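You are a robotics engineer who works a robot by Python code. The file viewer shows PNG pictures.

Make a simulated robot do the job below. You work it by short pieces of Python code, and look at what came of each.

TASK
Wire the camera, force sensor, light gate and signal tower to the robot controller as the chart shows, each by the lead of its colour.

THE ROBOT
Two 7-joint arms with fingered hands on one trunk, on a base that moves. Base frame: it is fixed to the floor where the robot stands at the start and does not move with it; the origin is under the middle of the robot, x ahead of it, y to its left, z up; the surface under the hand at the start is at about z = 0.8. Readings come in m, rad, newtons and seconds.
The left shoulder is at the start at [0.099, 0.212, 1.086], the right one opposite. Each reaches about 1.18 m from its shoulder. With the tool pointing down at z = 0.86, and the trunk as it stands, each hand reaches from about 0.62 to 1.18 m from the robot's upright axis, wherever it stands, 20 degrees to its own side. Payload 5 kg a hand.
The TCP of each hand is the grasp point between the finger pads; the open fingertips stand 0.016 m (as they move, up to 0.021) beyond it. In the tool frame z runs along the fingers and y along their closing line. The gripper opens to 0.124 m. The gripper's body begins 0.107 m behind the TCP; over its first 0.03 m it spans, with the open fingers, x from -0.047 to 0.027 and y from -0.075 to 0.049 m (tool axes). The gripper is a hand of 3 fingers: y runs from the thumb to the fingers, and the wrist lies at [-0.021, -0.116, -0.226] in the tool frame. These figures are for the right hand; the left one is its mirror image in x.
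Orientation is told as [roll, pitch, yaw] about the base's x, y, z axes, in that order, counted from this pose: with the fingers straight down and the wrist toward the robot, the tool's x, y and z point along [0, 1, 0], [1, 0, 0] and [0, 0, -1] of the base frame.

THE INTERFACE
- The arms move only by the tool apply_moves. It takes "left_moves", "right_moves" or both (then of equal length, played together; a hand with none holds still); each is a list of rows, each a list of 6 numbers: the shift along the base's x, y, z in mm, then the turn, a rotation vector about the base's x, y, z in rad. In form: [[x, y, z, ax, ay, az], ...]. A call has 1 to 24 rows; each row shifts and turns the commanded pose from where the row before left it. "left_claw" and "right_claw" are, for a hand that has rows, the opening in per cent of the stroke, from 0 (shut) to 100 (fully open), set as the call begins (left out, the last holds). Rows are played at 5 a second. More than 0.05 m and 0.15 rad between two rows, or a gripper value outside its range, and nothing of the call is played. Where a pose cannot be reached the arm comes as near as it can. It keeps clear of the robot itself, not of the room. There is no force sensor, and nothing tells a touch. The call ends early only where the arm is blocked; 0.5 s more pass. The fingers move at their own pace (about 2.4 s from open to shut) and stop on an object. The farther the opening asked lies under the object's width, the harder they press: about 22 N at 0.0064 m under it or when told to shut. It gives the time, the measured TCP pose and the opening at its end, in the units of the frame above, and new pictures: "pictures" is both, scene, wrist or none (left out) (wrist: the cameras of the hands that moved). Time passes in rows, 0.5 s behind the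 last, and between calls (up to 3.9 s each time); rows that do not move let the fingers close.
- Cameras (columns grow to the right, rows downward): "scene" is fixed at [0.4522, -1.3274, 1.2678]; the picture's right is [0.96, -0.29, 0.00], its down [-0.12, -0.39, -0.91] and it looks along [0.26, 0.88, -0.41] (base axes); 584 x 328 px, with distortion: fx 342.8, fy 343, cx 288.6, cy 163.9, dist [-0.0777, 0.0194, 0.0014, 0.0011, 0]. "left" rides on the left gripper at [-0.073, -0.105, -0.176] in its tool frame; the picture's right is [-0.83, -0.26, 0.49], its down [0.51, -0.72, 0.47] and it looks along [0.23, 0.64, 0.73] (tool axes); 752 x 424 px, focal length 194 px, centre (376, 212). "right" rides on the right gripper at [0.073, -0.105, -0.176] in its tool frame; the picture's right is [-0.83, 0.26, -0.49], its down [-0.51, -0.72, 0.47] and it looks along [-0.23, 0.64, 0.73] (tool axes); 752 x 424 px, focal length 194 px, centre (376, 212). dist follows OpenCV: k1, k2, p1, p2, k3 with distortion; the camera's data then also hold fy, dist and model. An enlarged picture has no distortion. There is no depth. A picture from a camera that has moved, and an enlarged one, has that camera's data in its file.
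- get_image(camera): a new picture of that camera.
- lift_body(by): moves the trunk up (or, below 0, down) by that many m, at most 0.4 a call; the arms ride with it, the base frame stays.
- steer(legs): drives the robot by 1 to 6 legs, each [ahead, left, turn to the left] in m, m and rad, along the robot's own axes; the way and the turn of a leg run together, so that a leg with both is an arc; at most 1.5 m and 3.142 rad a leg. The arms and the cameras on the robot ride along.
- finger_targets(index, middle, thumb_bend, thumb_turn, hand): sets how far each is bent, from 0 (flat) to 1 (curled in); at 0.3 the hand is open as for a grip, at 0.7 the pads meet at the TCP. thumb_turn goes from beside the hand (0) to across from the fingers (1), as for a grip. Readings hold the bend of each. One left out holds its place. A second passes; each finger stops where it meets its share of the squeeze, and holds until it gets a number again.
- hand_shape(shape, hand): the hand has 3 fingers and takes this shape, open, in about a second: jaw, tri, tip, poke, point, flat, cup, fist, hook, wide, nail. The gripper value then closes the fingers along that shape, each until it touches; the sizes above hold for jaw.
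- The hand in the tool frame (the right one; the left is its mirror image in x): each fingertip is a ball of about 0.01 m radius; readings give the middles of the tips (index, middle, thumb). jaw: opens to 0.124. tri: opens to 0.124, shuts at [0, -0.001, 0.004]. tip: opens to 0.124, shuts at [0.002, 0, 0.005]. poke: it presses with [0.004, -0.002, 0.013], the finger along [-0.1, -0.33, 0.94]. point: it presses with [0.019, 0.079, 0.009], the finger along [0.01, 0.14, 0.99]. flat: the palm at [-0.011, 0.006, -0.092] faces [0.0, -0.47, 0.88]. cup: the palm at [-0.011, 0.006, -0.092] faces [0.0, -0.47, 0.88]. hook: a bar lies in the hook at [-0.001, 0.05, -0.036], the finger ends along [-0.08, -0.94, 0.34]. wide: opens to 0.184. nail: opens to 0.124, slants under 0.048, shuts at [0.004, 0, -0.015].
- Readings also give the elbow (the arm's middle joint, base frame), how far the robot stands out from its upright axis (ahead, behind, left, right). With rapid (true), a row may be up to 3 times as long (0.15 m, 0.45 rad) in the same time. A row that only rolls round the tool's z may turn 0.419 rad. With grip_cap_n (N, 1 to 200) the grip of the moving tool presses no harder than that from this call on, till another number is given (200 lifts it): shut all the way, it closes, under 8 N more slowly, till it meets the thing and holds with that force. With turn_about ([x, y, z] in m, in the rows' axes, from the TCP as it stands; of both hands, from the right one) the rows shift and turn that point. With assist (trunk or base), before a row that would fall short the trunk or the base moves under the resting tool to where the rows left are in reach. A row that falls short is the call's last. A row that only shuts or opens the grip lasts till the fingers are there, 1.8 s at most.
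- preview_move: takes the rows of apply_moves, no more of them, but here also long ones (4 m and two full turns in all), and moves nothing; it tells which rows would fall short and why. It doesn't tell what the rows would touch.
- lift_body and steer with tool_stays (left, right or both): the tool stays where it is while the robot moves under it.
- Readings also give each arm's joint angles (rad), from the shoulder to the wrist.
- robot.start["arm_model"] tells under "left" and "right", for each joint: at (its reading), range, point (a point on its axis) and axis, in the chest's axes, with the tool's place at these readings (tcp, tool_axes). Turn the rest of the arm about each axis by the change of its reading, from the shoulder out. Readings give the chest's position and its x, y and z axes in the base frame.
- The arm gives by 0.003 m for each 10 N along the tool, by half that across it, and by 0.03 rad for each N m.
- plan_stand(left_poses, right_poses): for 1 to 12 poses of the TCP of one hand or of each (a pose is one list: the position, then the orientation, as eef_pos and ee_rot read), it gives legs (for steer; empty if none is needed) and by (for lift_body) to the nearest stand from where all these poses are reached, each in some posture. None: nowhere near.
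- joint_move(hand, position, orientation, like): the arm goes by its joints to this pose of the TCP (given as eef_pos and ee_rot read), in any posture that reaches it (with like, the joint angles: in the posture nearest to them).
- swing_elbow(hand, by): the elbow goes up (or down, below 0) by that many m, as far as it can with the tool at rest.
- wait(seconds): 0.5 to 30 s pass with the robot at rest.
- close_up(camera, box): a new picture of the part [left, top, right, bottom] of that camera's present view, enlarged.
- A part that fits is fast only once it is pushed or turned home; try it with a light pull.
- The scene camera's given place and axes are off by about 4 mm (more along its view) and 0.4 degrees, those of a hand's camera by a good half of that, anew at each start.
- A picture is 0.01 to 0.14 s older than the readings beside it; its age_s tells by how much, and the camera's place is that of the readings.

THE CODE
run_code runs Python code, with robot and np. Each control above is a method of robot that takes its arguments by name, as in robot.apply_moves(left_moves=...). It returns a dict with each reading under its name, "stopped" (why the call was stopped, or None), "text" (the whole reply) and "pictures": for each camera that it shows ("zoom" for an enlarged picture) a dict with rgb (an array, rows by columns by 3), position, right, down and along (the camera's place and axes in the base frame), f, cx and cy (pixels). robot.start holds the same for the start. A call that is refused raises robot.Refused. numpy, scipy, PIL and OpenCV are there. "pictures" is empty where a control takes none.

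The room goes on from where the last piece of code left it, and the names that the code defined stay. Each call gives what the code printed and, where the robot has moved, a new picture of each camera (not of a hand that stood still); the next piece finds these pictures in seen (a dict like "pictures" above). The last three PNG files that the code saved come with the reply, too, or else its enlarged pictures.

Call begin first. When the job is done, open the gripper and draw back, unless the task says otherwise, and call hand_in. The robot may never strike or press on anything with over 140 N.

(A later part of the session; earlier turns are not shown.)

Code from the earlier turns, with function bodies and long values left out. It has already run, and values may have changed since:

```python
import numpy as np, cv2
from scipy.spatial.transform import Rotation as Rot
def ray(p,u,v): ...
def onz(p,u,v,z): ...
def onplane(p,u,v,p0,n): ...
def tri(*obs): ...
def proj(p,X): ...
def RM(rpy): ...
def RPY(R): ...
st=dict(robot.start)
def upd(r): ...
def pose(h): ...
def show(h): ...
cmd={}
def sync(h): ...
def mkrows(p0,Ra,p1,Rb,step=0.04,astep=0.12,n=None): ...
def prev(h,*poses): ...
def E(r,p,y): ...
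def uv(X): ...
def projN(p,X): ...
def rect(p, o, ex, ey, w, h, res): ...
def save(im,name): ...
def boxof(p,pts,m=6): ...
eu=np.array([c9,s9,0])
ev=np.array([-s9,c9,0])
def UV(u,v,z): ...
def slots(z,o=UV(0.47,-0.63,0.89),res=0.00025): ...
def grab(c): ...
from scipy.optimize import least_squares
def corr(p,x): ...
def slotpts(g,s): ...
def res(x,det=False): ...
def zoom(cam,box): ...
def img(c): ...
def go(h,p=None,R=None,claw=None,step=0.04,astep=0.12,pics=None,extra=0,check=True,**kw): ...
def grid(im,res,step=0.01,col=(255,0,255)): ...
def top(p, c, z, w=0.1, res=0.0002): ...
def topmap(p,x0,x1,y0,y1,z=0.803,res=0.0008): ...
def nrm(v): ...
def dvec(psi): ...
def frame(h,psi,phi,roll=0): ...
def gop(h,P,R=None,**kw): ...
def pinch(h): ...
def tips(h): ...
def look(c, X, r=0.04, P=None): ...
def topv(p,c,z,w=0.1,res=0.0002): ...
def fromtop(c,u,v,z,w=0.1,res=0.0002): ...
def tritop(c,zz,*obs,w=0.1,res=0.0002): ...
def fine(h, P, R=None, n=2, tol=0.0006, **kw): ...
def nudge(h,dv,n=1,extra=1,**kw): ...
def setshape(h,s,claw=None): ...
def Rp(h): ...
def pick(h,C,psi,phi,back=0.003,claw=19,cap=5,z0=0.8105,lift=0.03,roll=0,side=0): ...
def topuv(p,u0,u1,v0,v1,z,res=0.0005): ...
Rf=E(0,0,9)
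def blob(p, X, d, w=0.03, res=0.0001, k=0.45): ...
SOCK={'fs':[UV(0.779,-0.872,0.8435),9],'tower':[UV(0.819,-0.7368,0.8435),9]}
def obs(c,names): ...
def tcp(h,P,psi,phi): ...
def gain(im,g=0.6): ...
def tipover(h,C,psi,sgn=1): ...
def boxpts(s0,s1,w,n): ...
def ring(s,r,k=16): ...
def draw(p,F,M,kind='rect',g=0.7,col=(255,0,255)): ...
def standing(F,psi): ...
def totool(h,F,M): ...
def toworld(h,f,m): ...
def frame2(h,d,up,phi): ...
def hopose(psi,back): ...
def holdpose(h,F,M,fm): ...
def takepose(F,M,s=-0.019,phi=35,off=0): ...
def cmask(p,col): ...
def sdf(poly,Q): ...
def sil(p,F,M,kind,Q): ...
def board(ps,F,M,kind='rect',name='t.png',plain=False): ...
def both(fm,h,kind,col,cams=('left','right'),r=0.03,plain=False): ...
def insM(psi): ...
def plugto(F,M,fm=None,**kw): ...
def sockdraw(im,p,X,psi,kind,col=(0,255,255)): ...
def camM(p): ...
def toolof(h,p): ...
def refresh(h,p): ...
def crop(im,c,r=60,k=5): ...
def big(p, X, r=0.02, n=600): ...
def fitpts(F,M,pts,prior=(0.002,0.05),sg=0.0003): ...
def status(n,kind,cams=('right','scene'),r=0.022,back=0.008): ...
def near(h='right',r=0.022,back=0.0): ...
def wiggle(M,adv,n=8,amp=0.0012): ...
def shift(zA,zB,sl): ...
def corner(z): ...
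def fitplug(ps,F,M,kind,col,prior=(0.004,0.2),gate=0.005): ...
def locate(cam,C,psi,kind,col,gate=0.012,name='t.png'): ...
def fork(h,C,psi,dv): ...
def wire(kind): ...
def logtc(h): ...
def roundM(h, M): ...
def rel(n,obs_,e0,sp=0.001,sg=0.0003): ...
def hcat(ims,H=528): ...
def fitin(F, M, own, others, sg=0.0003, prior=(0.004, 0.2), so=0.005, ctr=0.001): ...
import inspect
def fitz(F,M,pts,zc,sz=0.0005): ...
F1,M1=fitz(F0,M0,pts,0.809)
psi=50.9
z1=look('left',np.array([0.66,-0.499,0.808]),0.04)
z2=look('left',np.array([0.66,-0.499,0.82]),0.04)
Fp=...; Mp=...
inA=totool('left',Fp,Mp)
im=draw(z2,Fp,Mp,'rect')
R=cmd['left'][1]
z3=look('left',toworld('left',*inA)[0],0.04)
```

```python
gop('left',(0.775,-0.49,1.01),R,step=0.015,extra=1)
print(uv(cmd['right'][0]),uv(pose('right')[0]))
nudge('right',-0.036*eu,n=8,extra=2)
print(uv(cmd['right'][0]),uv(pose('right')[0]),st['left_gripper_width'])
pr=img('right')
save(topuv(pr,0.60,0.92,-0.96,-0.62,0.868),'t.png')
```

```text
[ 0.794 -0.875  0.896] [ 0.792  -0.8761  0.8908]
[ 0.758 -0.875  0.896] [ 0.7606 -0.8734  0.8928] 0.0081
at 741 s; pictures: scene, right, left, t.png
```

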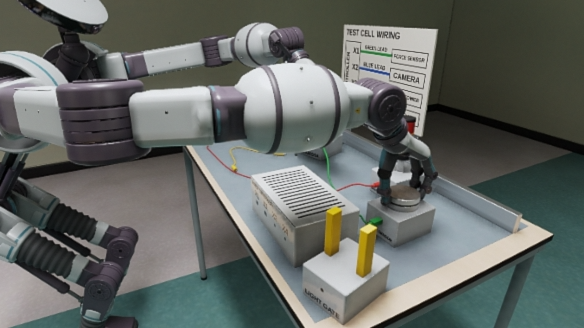

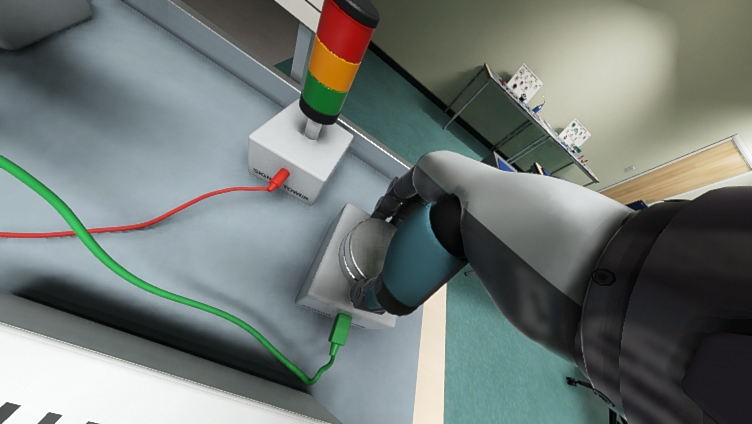

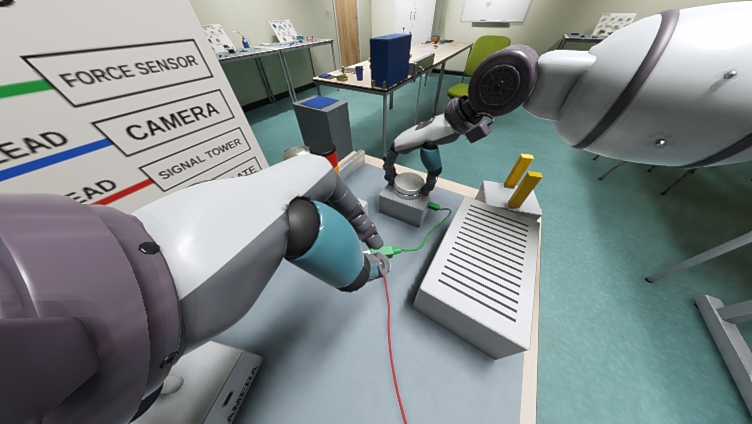

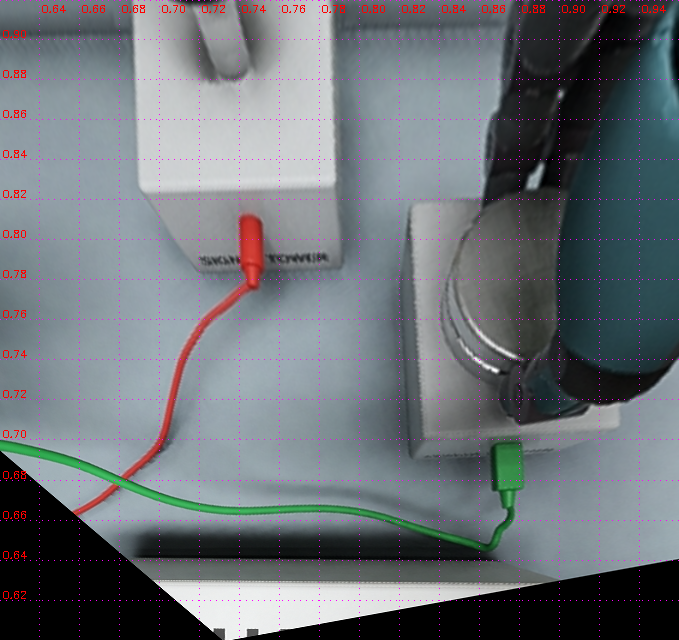

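```python
nudge('right',-0.007*eu,n=2,extra=1)
nudge('right',0.035*ev,n=7,extra=2)
print(uv(cmd['right'][0]),uv(pose('right')[0]),st['left_gripper_width'])
pr=img('right')
a_=topuv(pr,0.60,0.92,-0.96,-0.62,0.868)
nudge('right',0.033*ev,n=7,extra=2)
print(uv(cmd['right'][0]),uv(pose('right')[0]),st['left_gripper_width'])
pr=img('right')
save(np.hstack([a_,topuv(pr,0.60,0.92,-0.96,-0.62,0.868)]),'t.png')
```

```text
[ 0.751 -0.84   0.896] [ 0.7499 -0.844   0.8931] 0.0081
[ 0.751 -0.807  0.896] [ 0.7508 -0.8109  0.8932] 0.008
at 746 s; pictures: scene, right, t.png
```

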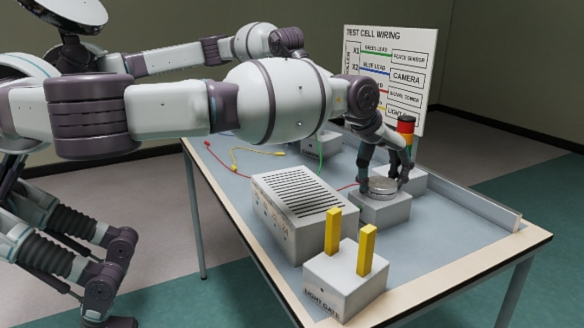

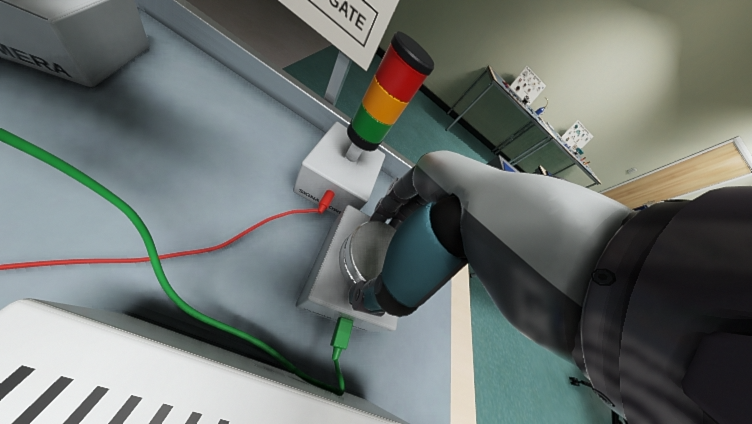

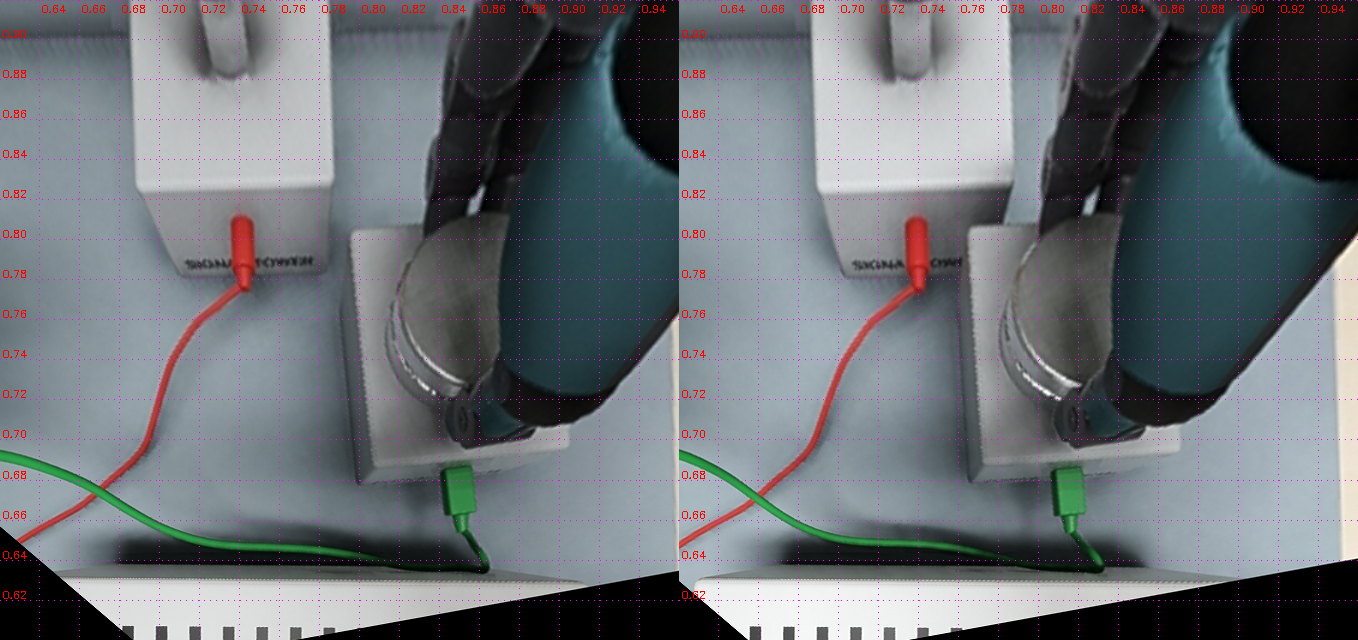

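```python
nudge('right',0.011*ev,n=3,extra=1)
nudge('right',(0,0,-0.004),n=2,extra=1)
print(uv(cmd['right'][0]),uv(pose('right')[0]))
nudge('right',(0,0,0),extra=5,right_claw=72)
nudge('right',(0,0,0.04),n=3,extra=1)
pr=img('right')
save(topuv(pr,0.60,0.92,-0.96,-0.62,0.868),'t.png');print(st['right_gripper_width'])
```

```text
[ 0.751 -0.796  0.892] [ 0.7506 -0.8022  0.8957]
0.0888
at 751 s; pictures: scene, right, t.png
```

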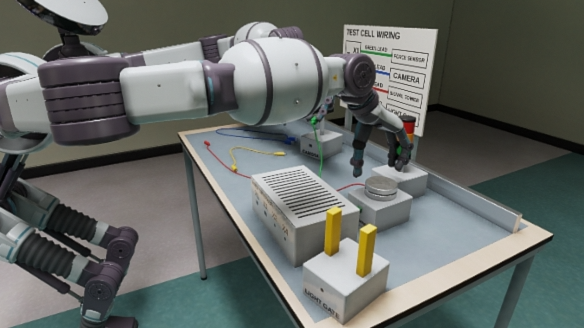

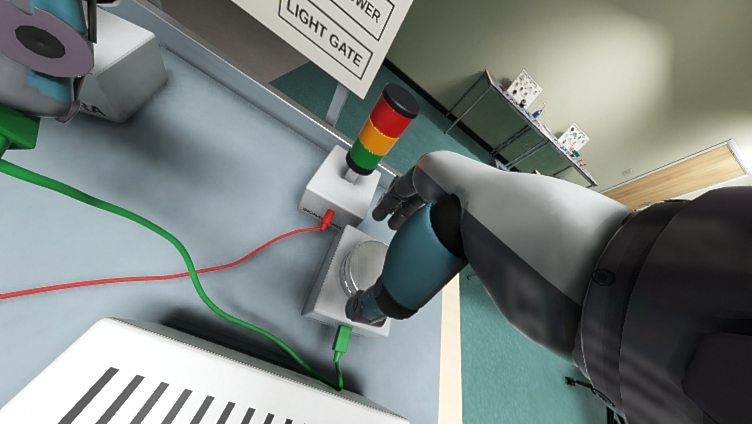

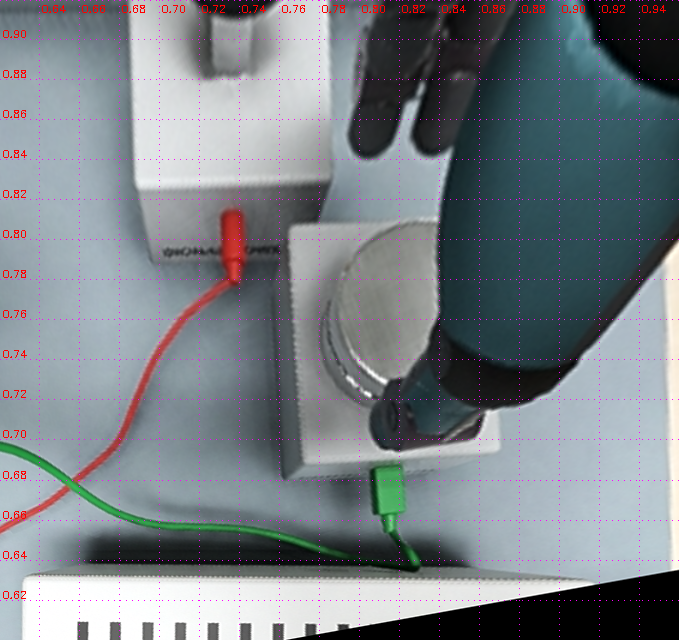

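```python
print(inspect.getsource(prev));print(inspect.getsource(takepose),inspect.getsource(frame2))
sync('right')
go('right',UV(0.70,-0.89,1.02),Rf,step=0.02)
setshape('right','tip',23)
HF=np.array((0.80,-0.45,1.0))
for b in (30,22):
    HM=hopose(75,b)
    prev('left',holdpose('left',HF,HM,inA))
    prev('right',takepose(HF+(0,-0.2,0.08),HM,off=0.05),takepose(HF,HM,off=0.07),takepose(HF,HM))
```

```text
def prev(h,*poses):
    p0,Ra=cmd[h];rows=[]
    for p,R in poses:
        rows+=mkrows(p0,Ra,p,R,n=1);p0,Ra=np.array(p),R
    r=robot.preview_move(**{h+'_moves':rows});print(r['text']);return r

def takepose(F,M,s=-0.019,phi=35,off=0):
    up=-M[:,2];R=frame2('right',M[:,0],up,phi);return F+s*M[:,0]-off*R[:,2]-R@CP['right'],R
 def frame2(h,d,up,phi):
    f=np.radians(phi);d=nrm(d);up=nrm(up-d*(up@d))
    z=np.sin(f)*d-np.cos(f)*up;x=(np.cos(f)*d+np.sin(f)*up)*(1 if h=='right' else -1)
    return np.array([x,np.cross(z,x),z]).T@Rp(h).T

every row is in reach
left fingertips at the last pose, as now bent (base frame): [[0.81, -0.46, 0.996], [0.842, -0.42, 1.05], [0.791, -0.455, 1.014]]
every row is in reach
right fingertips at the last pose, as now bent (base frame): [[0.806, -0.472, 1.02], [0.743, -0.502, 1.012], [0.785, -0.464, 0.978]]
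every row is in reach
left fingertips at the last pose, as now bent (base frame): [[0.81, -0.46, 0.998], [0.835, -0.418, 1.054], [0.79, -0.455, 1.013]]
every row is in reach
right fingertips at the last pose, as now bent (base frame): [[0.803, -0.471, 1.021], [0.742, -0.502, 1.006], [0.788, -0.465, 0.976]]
at 757 s; pictures: scene, right
```

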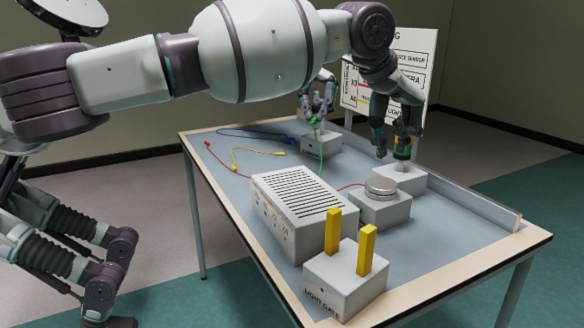

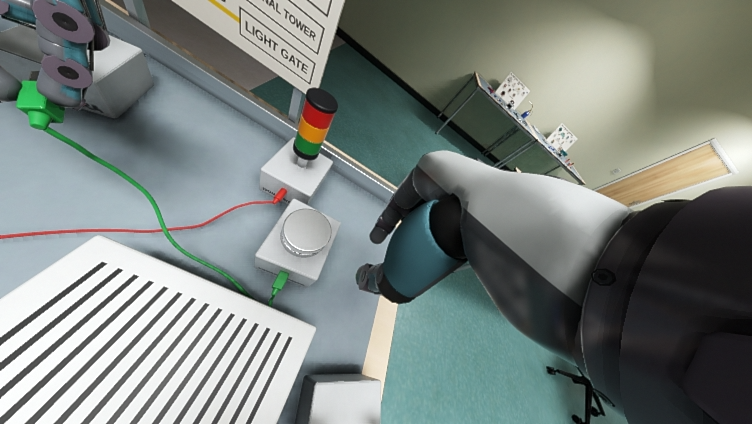

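```python
HM=hopose(75,25)
sync('left');go('left',*holdpose('left',HF,HM,inA),step=0.015,astep=0.06)
print(st['left_gripper_width'])
sync('right')
go('right',UV(0.66,-0.84,1.08),Rf)
go('right',*takepose(HF+(0,-0.2,0.08),HM,off=0.05))
go('right',*takepose(HF,HM,off=0.075),step=0.025,extra=1)
F2,M2,ps=both(inA,'left','rect','green',('left','right','scene'))
print(F2-HF,np.degrees(Rot.from_matrix(HM.T@M2).as_rotvec()))
```

```text
0.0081
  track err mm [-0.7  3.3 -0.9] deg [-0.2 -0.  -0. ]
fit shift mm (axis,wide,narrow) [-0.1 -3.   1.9] turn deg [4.5 3.8 4.6]
[ 0.0001 -0.0015 -0.0032] [4.5418 3.6054 4.6139]
at 768 s; pictures: scene, right, left, t.png
```

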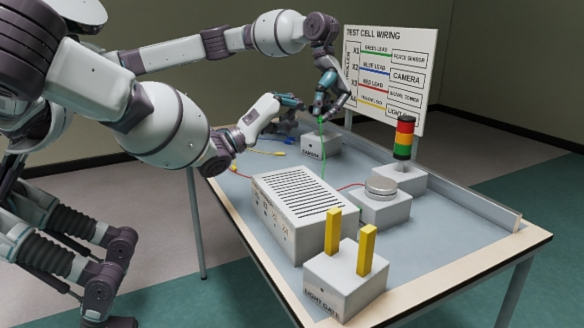

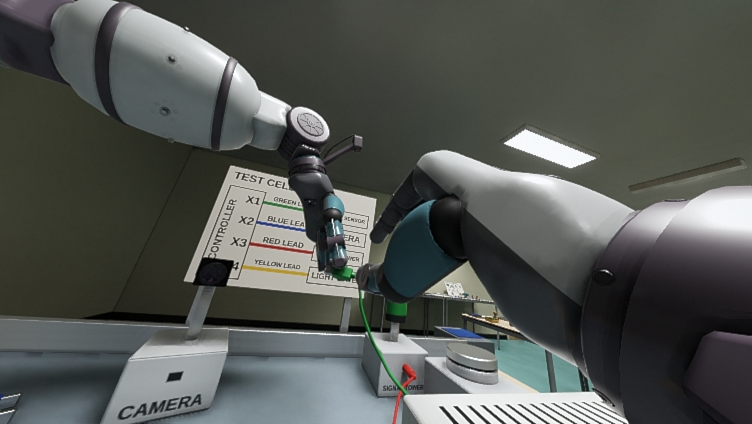

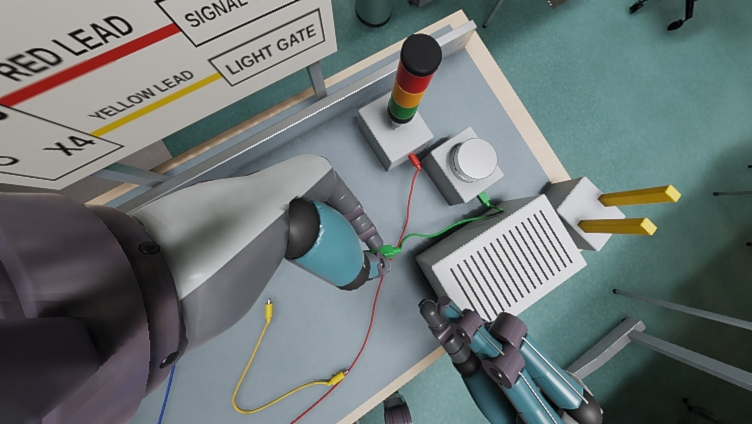

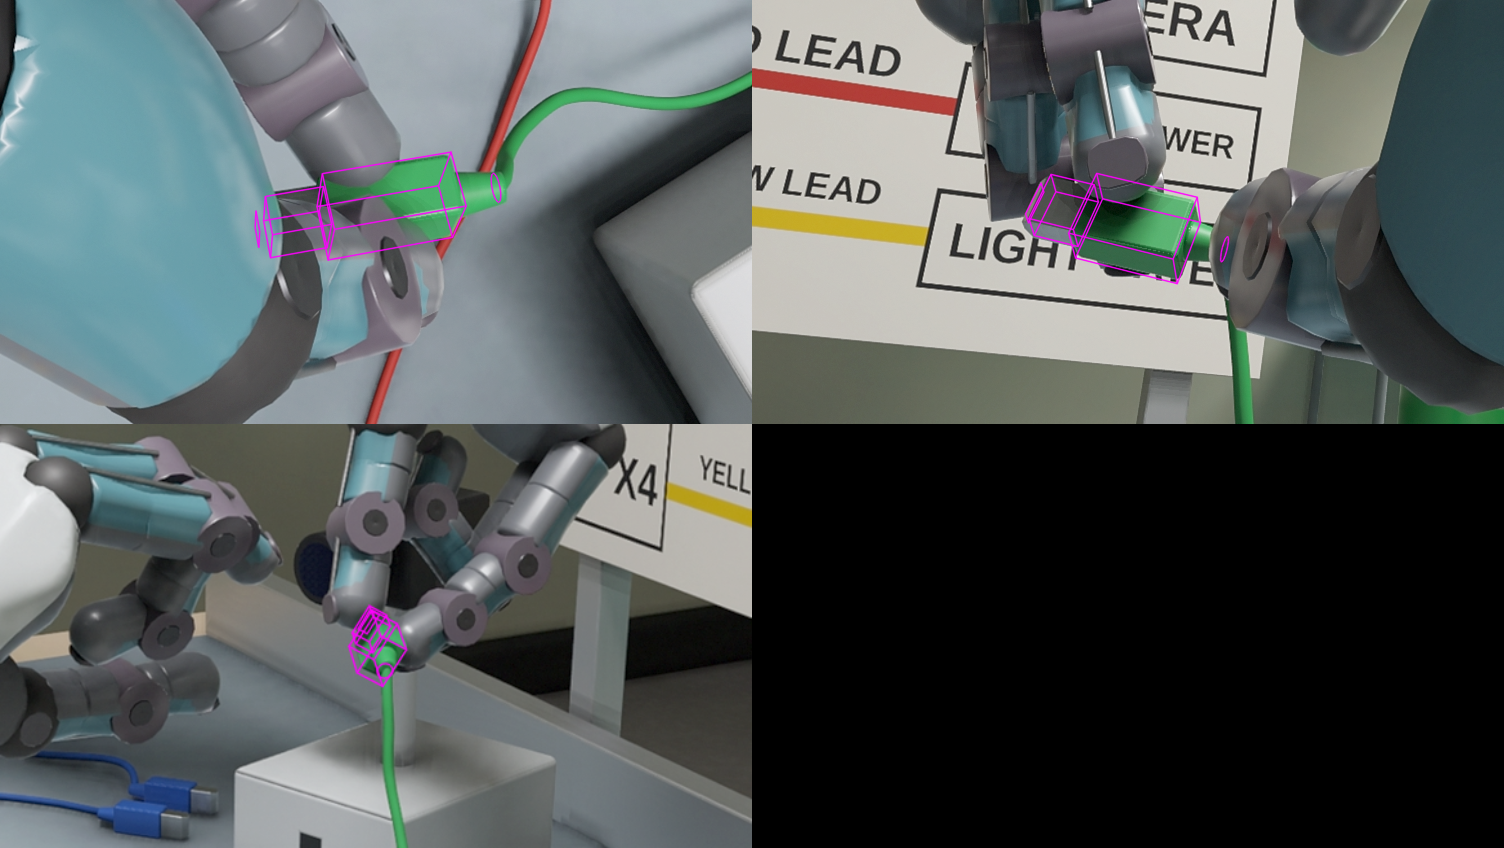

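```python
inA=totool('left',F2,M2)
sync('right');go('right',*takepose(F2,M2,off=0.045),step=0.015)
sync('right');go('right',*takepose(F2,M2,off=0.02),step=0.01,extra=1)
F3,M3,ps=both(inA,'left','rect','green',('left','right','scene'))
print(F3-F2,np.degrees(Rot.from_matrix(M2.T@M3).as_rotvec()))
print(((tips('right')-F3)@M3*1000).round(1));print(((tips('left')-F3)@M3*1000).round(1))
```

```text
fit shift mm (axis,wide,narrow) [-0.3 -0.4 -0.9] turn deg [-0.4 -0.1  0.3]
[ 0.0005 -0.0001 -0.001 ] [-0.4322 -0.1415  0.3213]
[[-31.3  21.8 -16.8]
 [-75.5 -11.1 -57.5]
 [-28.8 -25.3 -15.2]]
[[ -6.2   7.   11.9]
 [ 46.6  58.9   1.8]
 [ -5.   10.8 -13.3]]
at 770 s; pictures: scene, right, t.png
```

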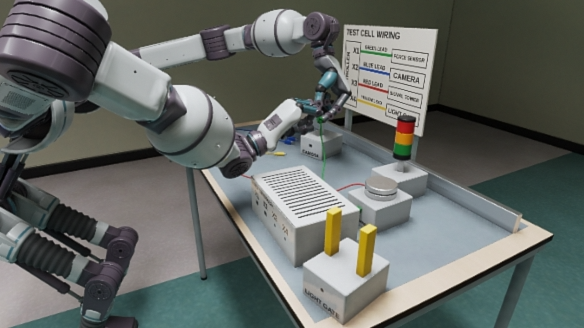

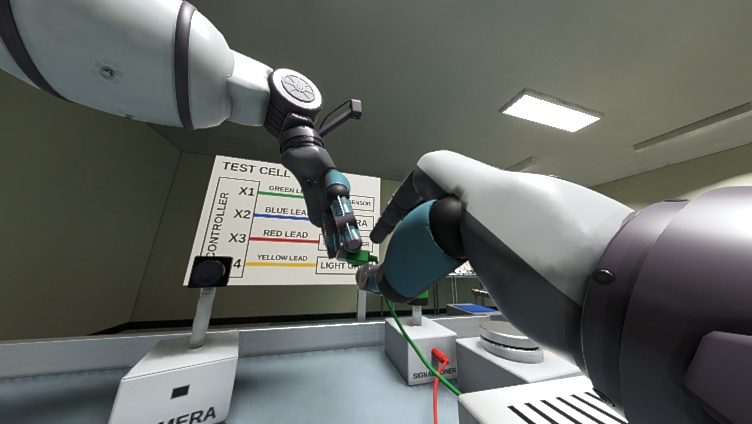

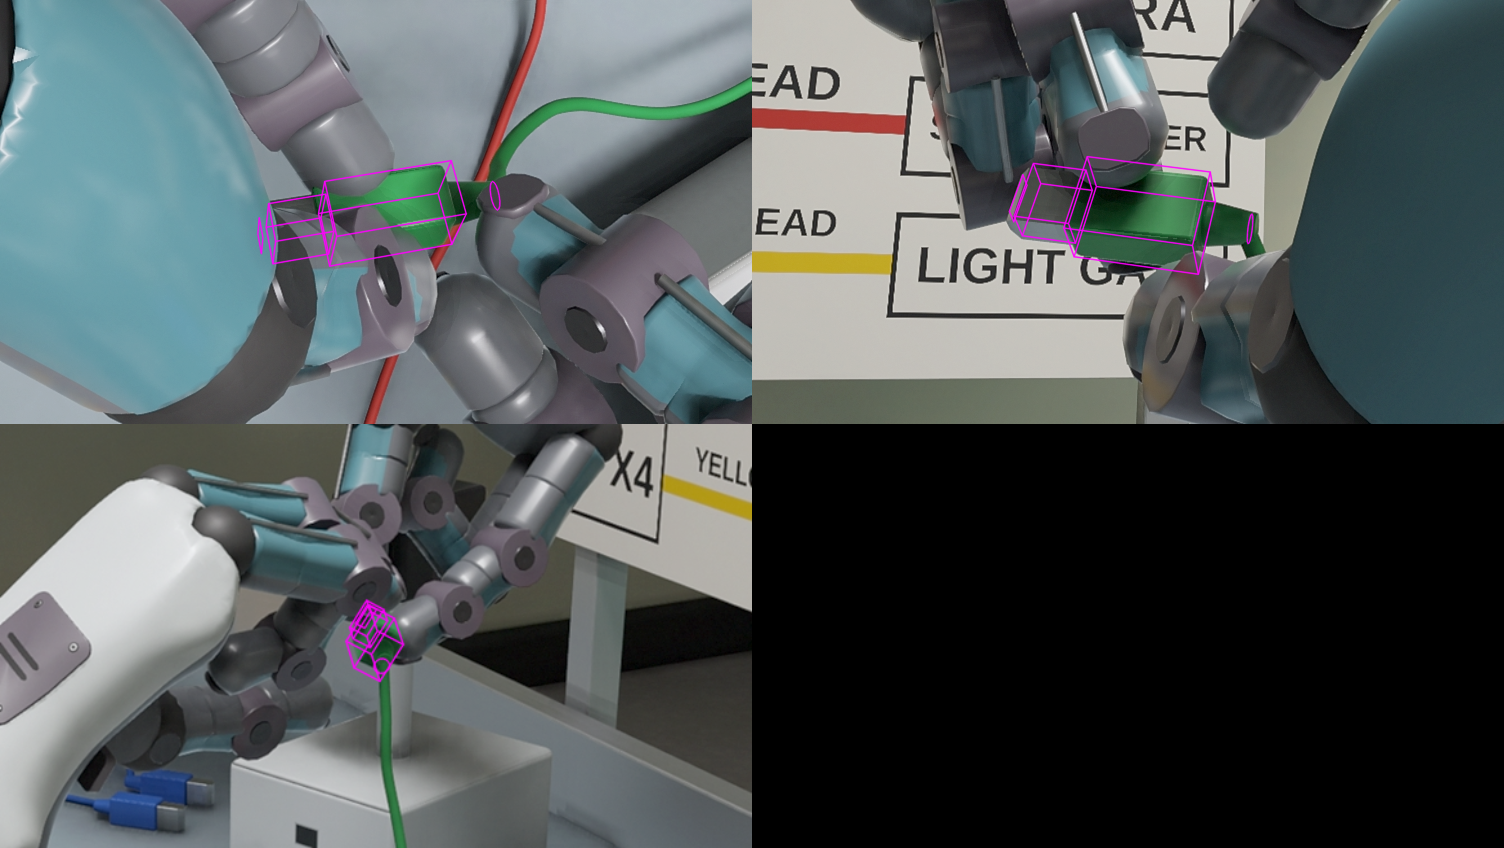

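```python
F3=(F2+F3)/2
p_,R_=takepose(F3+0.0008*M3[:,1],M3,s=-0.0205)
sync('right');go('right',p_,R_,step=0.006,extra=2)
print(((tips('right')-F3)@M3*1000).round(1))
nudge('right',(0,0,0),extra=6,right_claw=0,grip_cap_n=8)
print(((tips('right')-F3)@M3*1000).round(1),st['right_gripper_width'],st['left_gripper_width'])
F4,M4,ps=both(inA,'left','rect','green',('left','right','scene'))
```

```text
[[-22.4  24.2  -2.5]
 [-66.2  -9.7 -42.9]
 [-19.3 -22.8  -0.5]]
[[-20.8  17.3  -2. ]
 [-74.1  -9.1 -55.6]
 [-21.4 -13.9  -1.6]] 0.0125 0.0062
fit shift mm (axis,wide,narrow) [ 1.2  1.2 -2.7] turn deg [-7.5  3.7 -4.5]
at 774 s; pictures: scene, right, t.png
```

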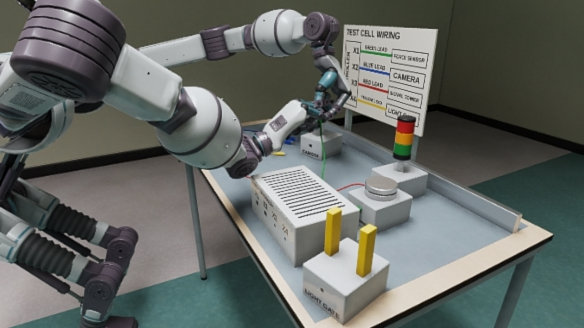

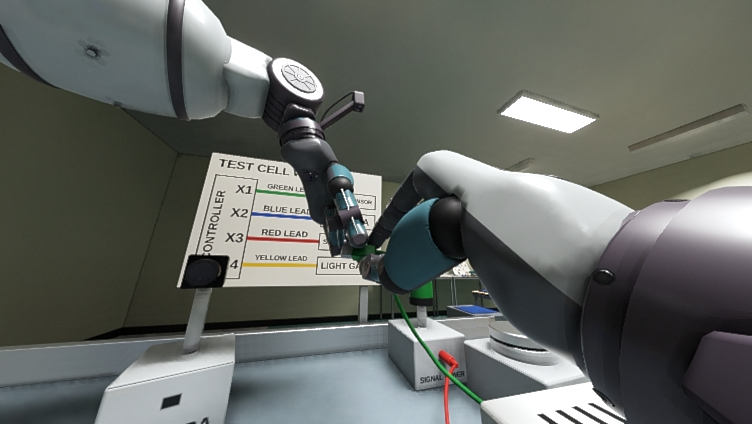

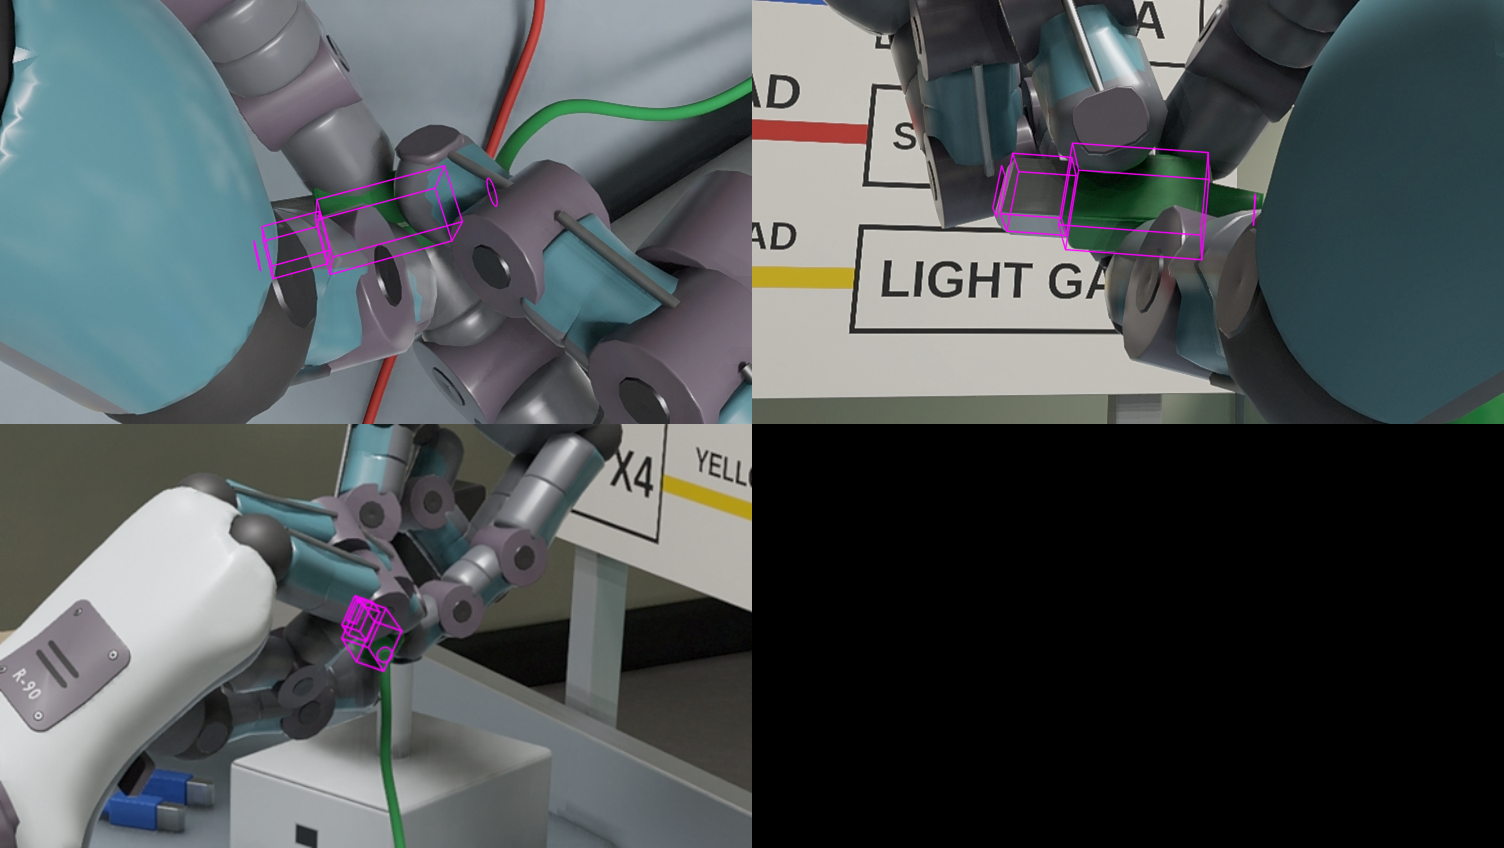

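```python
inB=totool('right',F3+0.0015*M3[:,1],M3)
nudge('left',(0,0,0),extra=4,left_claw=20)
sync('left');Rl=cmd['left'][1]
nudge('left',-0.05*Rl[:,2],n=5,extra=1)
nudge('right',(0,0,0),extra=3,right_claw=0,grip_cap_n=20)
print(st['right_gripper_width'],st['right_fingertips'])
F5,M5,ps=both(inB,'right','rect','green',('left','right','scene'))
```

```text
0.0124 [[0.0043, 0.0148, 0.0048], [-0.0122, -0.0027, -0.071], [0.0001, -0.0142, 0.0035]]
fit shift mm (axis,wide,narrow) [ 1.9  1.6 -0.8] turn deg [ -0.3  -2.7 -10.1]
at 779 s; pictures: scene, left, t.png
```

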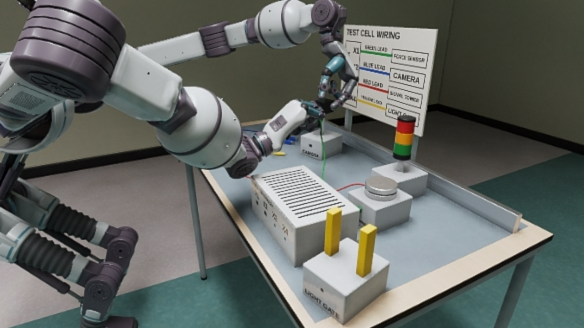

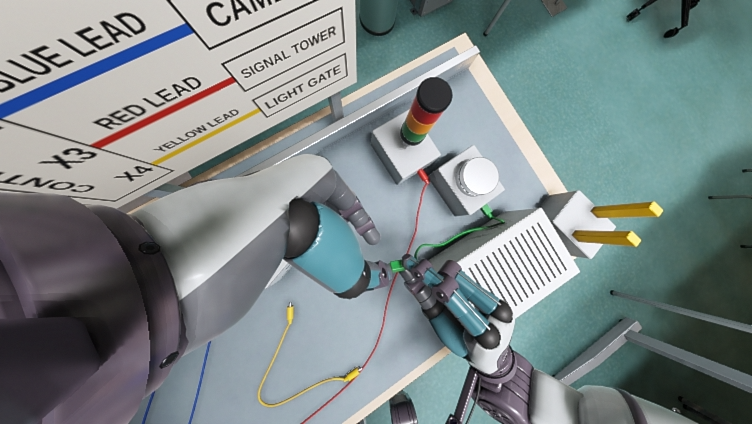

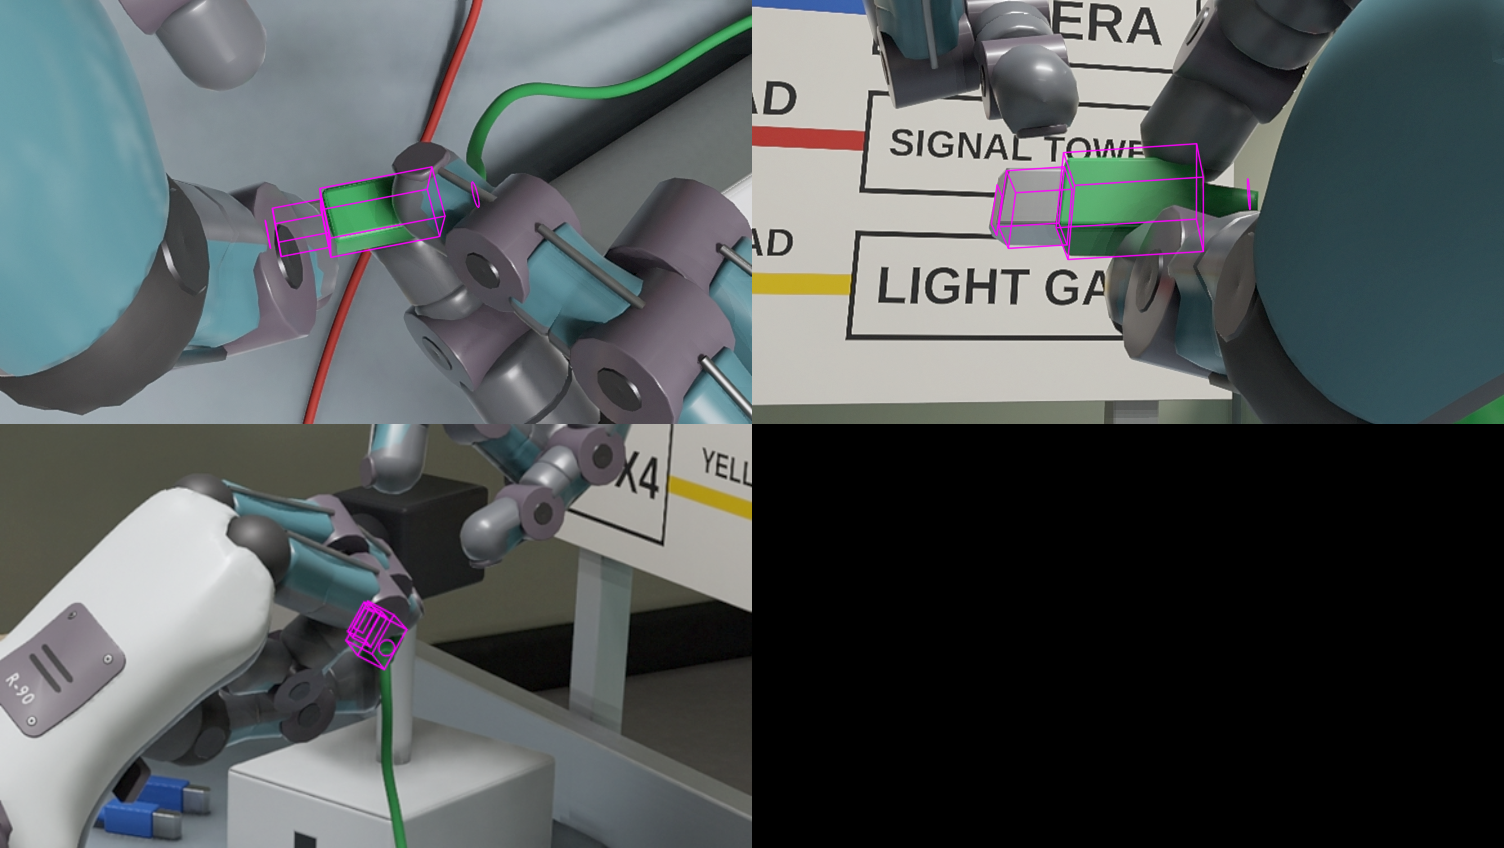

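```python
inB=totool('right',F3+0.0015*M3[:,1]+0.001*M3[:,0],M3@Rot.from_rotvec(np.radians([0,0,-6])).as_matrix())
sync('left')
go('left',cmd['left'][0]+np.array([-0.02,0.10,0.06]))
gop('left',(0.66,-0.22,1.06),frame('left',-120,15))
Xs,psi=SOCK['X1'];Mi=insM(psi);a=Mi[:,0];print(uv(Xs))
sync('right')
W=[UV(0.67,-0.73,1.13),UV(0.56,-0.73,1.11),UV(0.48,-0.73,1.02),UV(0.46,-0.72,0.95),UV(0.455,-0.69,0.87),Xs-0.02*a,Xs]
r=prev('right',*[holdpose('right',w,Mi,inB) for w in W])
```

```text
track err mm [-2.5  0.4  2. ] deg [0. 0. 0.]
[ 0.4854 -0.6869  0.8445]
right hand would fall short: row 1, 2, 3, 4, 5, 6, 7 (row 1: joint 5 at its end (1 is at the shoulder); short by 0.152 m and 1.204 rad; another posture of the arm reaches the last pose; with assist the robot looks for a place from which the rows are in reach)
right fingertips at the last pose, as now bent (base frame): [[0.566, -0.616, 0.847], [0.511, -0.594, 0.9], [0.565, -0.587, 0.847]]
at 782 s; pictures: scene, left
```

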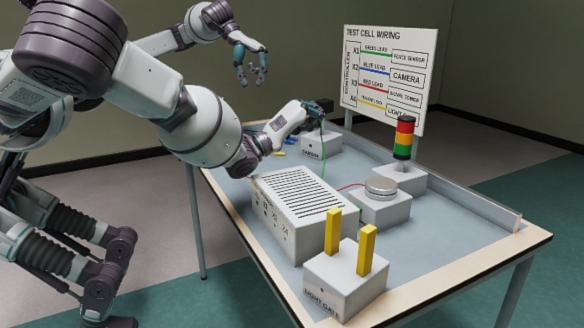

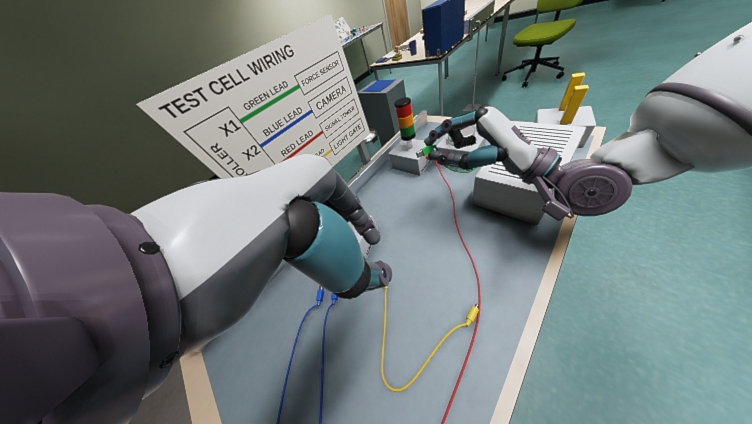

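```python
print(np.round(st['right_joint angles'],2));print([j['range'] for j in robot.start['arm_model']['right']['joints']] if 'joints' in robot.start['arm_model']['right'] else robot.start['arm_model']['right'])
def prevn(h,*poses,n=3):
    p0,Ra=cmd[h];rows=[]
    for p,R in poses:
        rows+=mkrows(p0,Ra,p,R,n=n);p0,Ra=np.array(p),R
    r=robot.preview_move(**{h+'_moves':rows});print(r['text'].split('\n')[0]);return r
hp=lambda F,M:holdpose('right',np.array(F),M,inB)
prevn('right',hp(UV(0.70,-0.62,1.06),insM(75)),hp(W[0],Mi),hp(W[2],Mi),hp(Xs,Mi))
prevn('right',hp(UV(0.70,-0.62,1.06),hopose(30,25)),hp(W[0],Mi),hp(W[2],Mi),hp(Xs,Mi))
prevn('right',hp(UV(0.70,-0.62,1.03),insM(60)),hp(UV(0.62,-0.72,1.03),Mi),hp(W[2],Mi),hp(Xs,Mi))
```

```text
[-0.43  2.34  0.55  2.04  2.38  1.23 -0.12]
{'at': [1.28369, 2.1752, -0.57893, 2.1876, 1.86087, -0.80634, 0.31259], 'range': [[-1.15192, 2.96706], [-0.40143, 2.56563], [-2.56563, 2.56563], [0.03491, 2.51327], [-2.86234, 2.86234], [-2.00713, 2.00713], [-3.00197, 3.00197]], 'point': [[0.02, -0.128, 0.0], [0.02, -0.2117, 0.0], [-0.0582, -0.3298, 0.0231], [-0.2167, -0.6166, 0.1012], [-0.0971, -0.6157, 0.1847], [0.1614, -0.549, 0.3221], [0.214, -0.5489, 0.3062]], 'axis': [[0.0, -1.0, 0.0], [-0.2832, 0.0, -0.9591], [-0.545, -0.8229, 0.1609], [-0.5056, 0.4756, 0.7198], [0.8608, 0.2223, 0.4578], [0.0893, -0.9516, 0.2941], [0.9574, 0.0006, -0.2887]], 'slides': [False, False, False, False, False, False, False], 'tcp': [0.388, -0.5274, 0.2086], 'tool_axes': [[-0.0006, 1.0, 0.0004], [0.8068, 0.0002, 0.5909], [0.5909, 0.0006, -0.8068]]}
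right hand would fall short: row 2, 3, 4, 5, 6, 7, 8, 9, 10, 11, 12 (row 2: joint 2, 5 at its end (1 is at the shoulder); short by 0.004 m and 0.07 rad; another posture of the arm reaches the last pose; with assist the robot looks for a place from which the rows are in reach)
right hand would fall short: row 4, 5, 6, 7, 8, 9, 10, 11, 12 (row 4: joint 1, 5, 6 at its end (1 is at the shoulder); short by 0.008 m and 0.087 rad; another posture of the arm reaches the last pose; with assist the robot looks for a place from which the rows are in reach)
right hand would fall short: row 2, 3, 4, 5, 6, 7, 8, 9, 10, 11, 12 (row 2: joint 2, 5 at its end (1 is at the shoulder); short by 0.017 m and 0.314 rad; another posture of the arm reaches the last pose; with assist the robot looks for a place from which the rows are in reach)
at 782 s; pictures: scene
```

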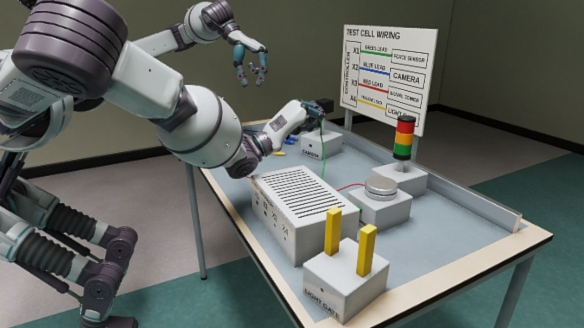

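```python
def ok(h,*poses,n=3):
    p0,Ra=cmd[h];rows=[]
    for p,R in poses:
        rows+=mkrows(p0,Ra,p,R,n=n);p0,Ra=np.array(p),R
    t=robot.preview_move(**{h+'_moves':rows})['text'].split('\n')[0];return 'every row' in t,t
def PM(psi,pitch,roll):
    # plug frame: yaw psi, tip pitched down by pitch, rolled (0: hand above; 65: as at the hand-over)
    return insM(psi)@Rot.from_rotvec([0,-np.radians(pitch),0]).as_matrix()@Rot.from_rotvec([-np.radians(roll),0,0]).as_matrix()
print(np.round(PM(75,0,65)-HM,2),np.round(PM(75,20,0)[:,0],2))
import time;t0=time.time()
for psi_,pit,rol in [(75,30,30),(75,45,0),(60,30,30),(45,30,30),(45,30,0),(45,45,20),(30,30,45),(90,35,0),(60,20,0),(10,20,45)]:
    print((psi_,pit,rol),ok('right',hp(UV(0.68,-0.75,1.08),PM(psi_,pit,rol)),hp(UV(0.64,-0.75,1.10),Mi),hp(W[2],Mi),hp(Xs,Mi))[1][:130])
print(time.time()-t0)
```

```text
[[ 0. -0.  0.]
 [ 0.  0. -0.]
 [ 0.  0.  0.]] [ 0.24  0.91 -0.34]
(75, 30, 30) right hand would fall short: row 3, 4, 5, 6, 7, 8, 9, 10, 11, 12 (row 3: joint 2, 5 at its end (1 is at the shoulder); short by 0.
(75, 45, 0) right hand would fall short: row 2, 3, 4, 5, 6, 7, 8, 9, 10, 11, 12 (row 2: joint 2, 5 at its end (1 is at the shoulder); short by
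(60, 30, 30) right hand would fall short: row 2, 3, 4, 5, 6, 7, 8, 9, 10, 11, 12 (row 2: joint 2, 5 at its end (1 is at the shoulder); short by
(45, 30, 30) right hand would fall short: row 2, 3, 4, 5, 6, 7, 8, 9, 10, 11, 12 (row 2: joint 5 at its end (1 is at the shoulder); short by 0.
(45, 30, 0) right hand would fall short: row 1, 2, 3, 4, 5, 6, 7, 8, 9, 10, 11, 12 (row 1: joint 2, 5 at its end (1 is at the shoulder); short
(45, 45, 20) right hand would fall short: row 1, 2, 3, 4, 5, 6, 7, 8, 9, 10, 11, 12 (row 1: joint 2, 5 at its end (1 is at the shoulder); short
(30, 30, 45) right hand would fall short: row 2, 3, 4, 5, 6, 7, 8, 9, 10, 11, 12 (row 2: joint 5 at its end (1 is at the shoulder); short by 0.
(90, 35, 0) right hand would fall short: row 2, 3, 4, 5, 6, 7, 8, 9, 10, 11, 12 (row 2: joint 2, 5 at its end (1 is at the shoulder); short by
(60, 20, 0) right hand would fall short: row 2, 3, 4, 5, 6, 7, 8, 9, 10, 11, 12 (row 2: joint 2, 5 at its end (1 is at the shoulder); short by
(10, 20, 45) right hand would fall short: row 2, 3, 4, 5, 6, 7, 8, 9, 10, 11, 12 (row 2: joint 1, 5 at its end (1 is at the shoulder); short by
4.923304080963135
at 782 s; pictures: scene
```

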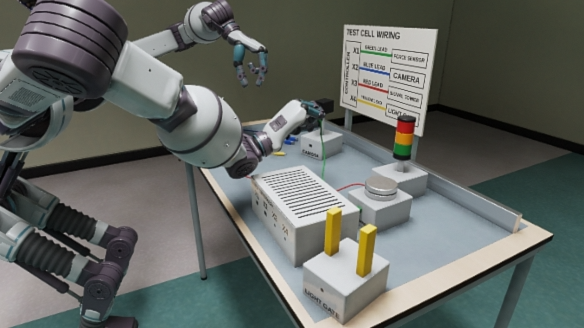

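```python
AM=robot.start['arm_model']
def chest():
    A=np.array(st['chest axes']);return np.array(st['chest position']),A.T
def fk(h,q,ch=None,pts=False):
    m=AM[h];c,C=ch or chest()
    R=np.eye(3);t=np.zeros(3);P=[]
    for i in range(7):
        p=np.array(m['point'][i]);ax=np.array(m['axis'][i]);P.append(c+C@(R@p+t))
        Ri=Rot.from_rotvec(ax/np.linalg.norm(ax)*(q[i]-m['at'][i])).as_matrix()
        t=R@(p-Ri@p)+t;R=R@Ri
    out=(c+C@(R@np.array(m['tcp'])+t),C@R@np.array(m['tool_axes']).T)
    return out+(np.array(P),) if pts else out
q0=np.array(st['right_joint angles']);p,R,P=fk('right',q0,pts=True)
print(p,pose('right')[0],np.degrees(Rot.from_matrix(R@pose('right')[1].T).magnitude()));print(P,st['right_elbow'],st['chest position'],st['robot x, y, heading'])
def ik(h,p,R,q,w=0.02,ch=None,qref=None):
    lo,hi=np.array(AM[h]['range']).T;qref=q if qref is None else qref
    def f(x):
        p2,R2=fk(h,x,ch);return np.r_[(p2-p)*10,Rot.from_matrix(R2@R.T).as_rotvec()*2,w*(x-qref)]
    s=least_squares(f,np.clip(q,lo+0.06,hi-0.06),bounds=(lo+0.05,hi-0.05));return s.x,np.linalg.norm(s.fun[:6])
qs=np.array(AM['right']['at'])
for w_ in (W[0],W[2],Xs):
    for seed in (qs,q0*[1,1,1,1,0.7,-0.5,1],q0):
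        q,e=ik('right',*hp(w_,Mi),seed);print(q.round(2),round(e,3),fk('right',q,pts=True)[2][3])
    print()
```

```text
[ 0.7924 -0.4751  0.9964] [ 0.7925 -0.4761  0.9969] 0.25028927151982894
[[ 0.0603 -0.3291  1.0909]
 [ 0.0477 -0.4118  1.0908]
 [ 0.1183 -0.5268  1.1398]
 [ 0.3117 -0.786   1.2339]
 [ 0.4087 -0.7249  1.1438]
 [ 0.5539 -0.5494  0.9482]
 [ 0.6056 -0.5416  0.9651]] [0.3094, -0.7873, 1.2347] [0.0636, -0.2001, 1.1027] [-0.0194, -0.1902, -0.15]
[ 0.07  2.52  0.66  1.87  1.39 -1.38  2.66] 0.001 [ 0.2405 -0.707   1.4163]
[ 0.07  2.52  0.66  1.87  1.39 -1.38  2.66] 0.001 [ 0.2406 -0.707   1.4162]
[-1.1   2.3   1.78  2.04  2.81  1.96 -0.95] 1.799 [ 0.3339 -0.794   1.0435]

[ 0.36  2.35  0.31  2.4   1.2  -1.34  2.95] 0.002 [ 0.1214 -0.76    1.4126]
[-0.05  1.99  0.86  2.4   1.07 -1.75  2.76] 0.001 [ 0.1393 -0.8558  1.2479]
[-1.1   1.9   1.38  2.46  2.81  1.96 -0.48] 1.669 [ 0.1622 -0.8763  1.0542]

[-0.82  2.02  1.22  2.44  0.69 -1.87  2.95] 0.003 [ 0.2186 -0.8598  1.1079]
[-0.82  2.02  1.23  2.44  0.68 -1.87  2.95] 0.001 [ 0.2186 -0.8599  1.1072]
[-1.1   1.9   1.03  2.46  2.81  1.76 -0.12] 1.24 [ 0.1581 -0.8763  1.0431]
at 782 s; pictures: none, as the robot has not moved
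```

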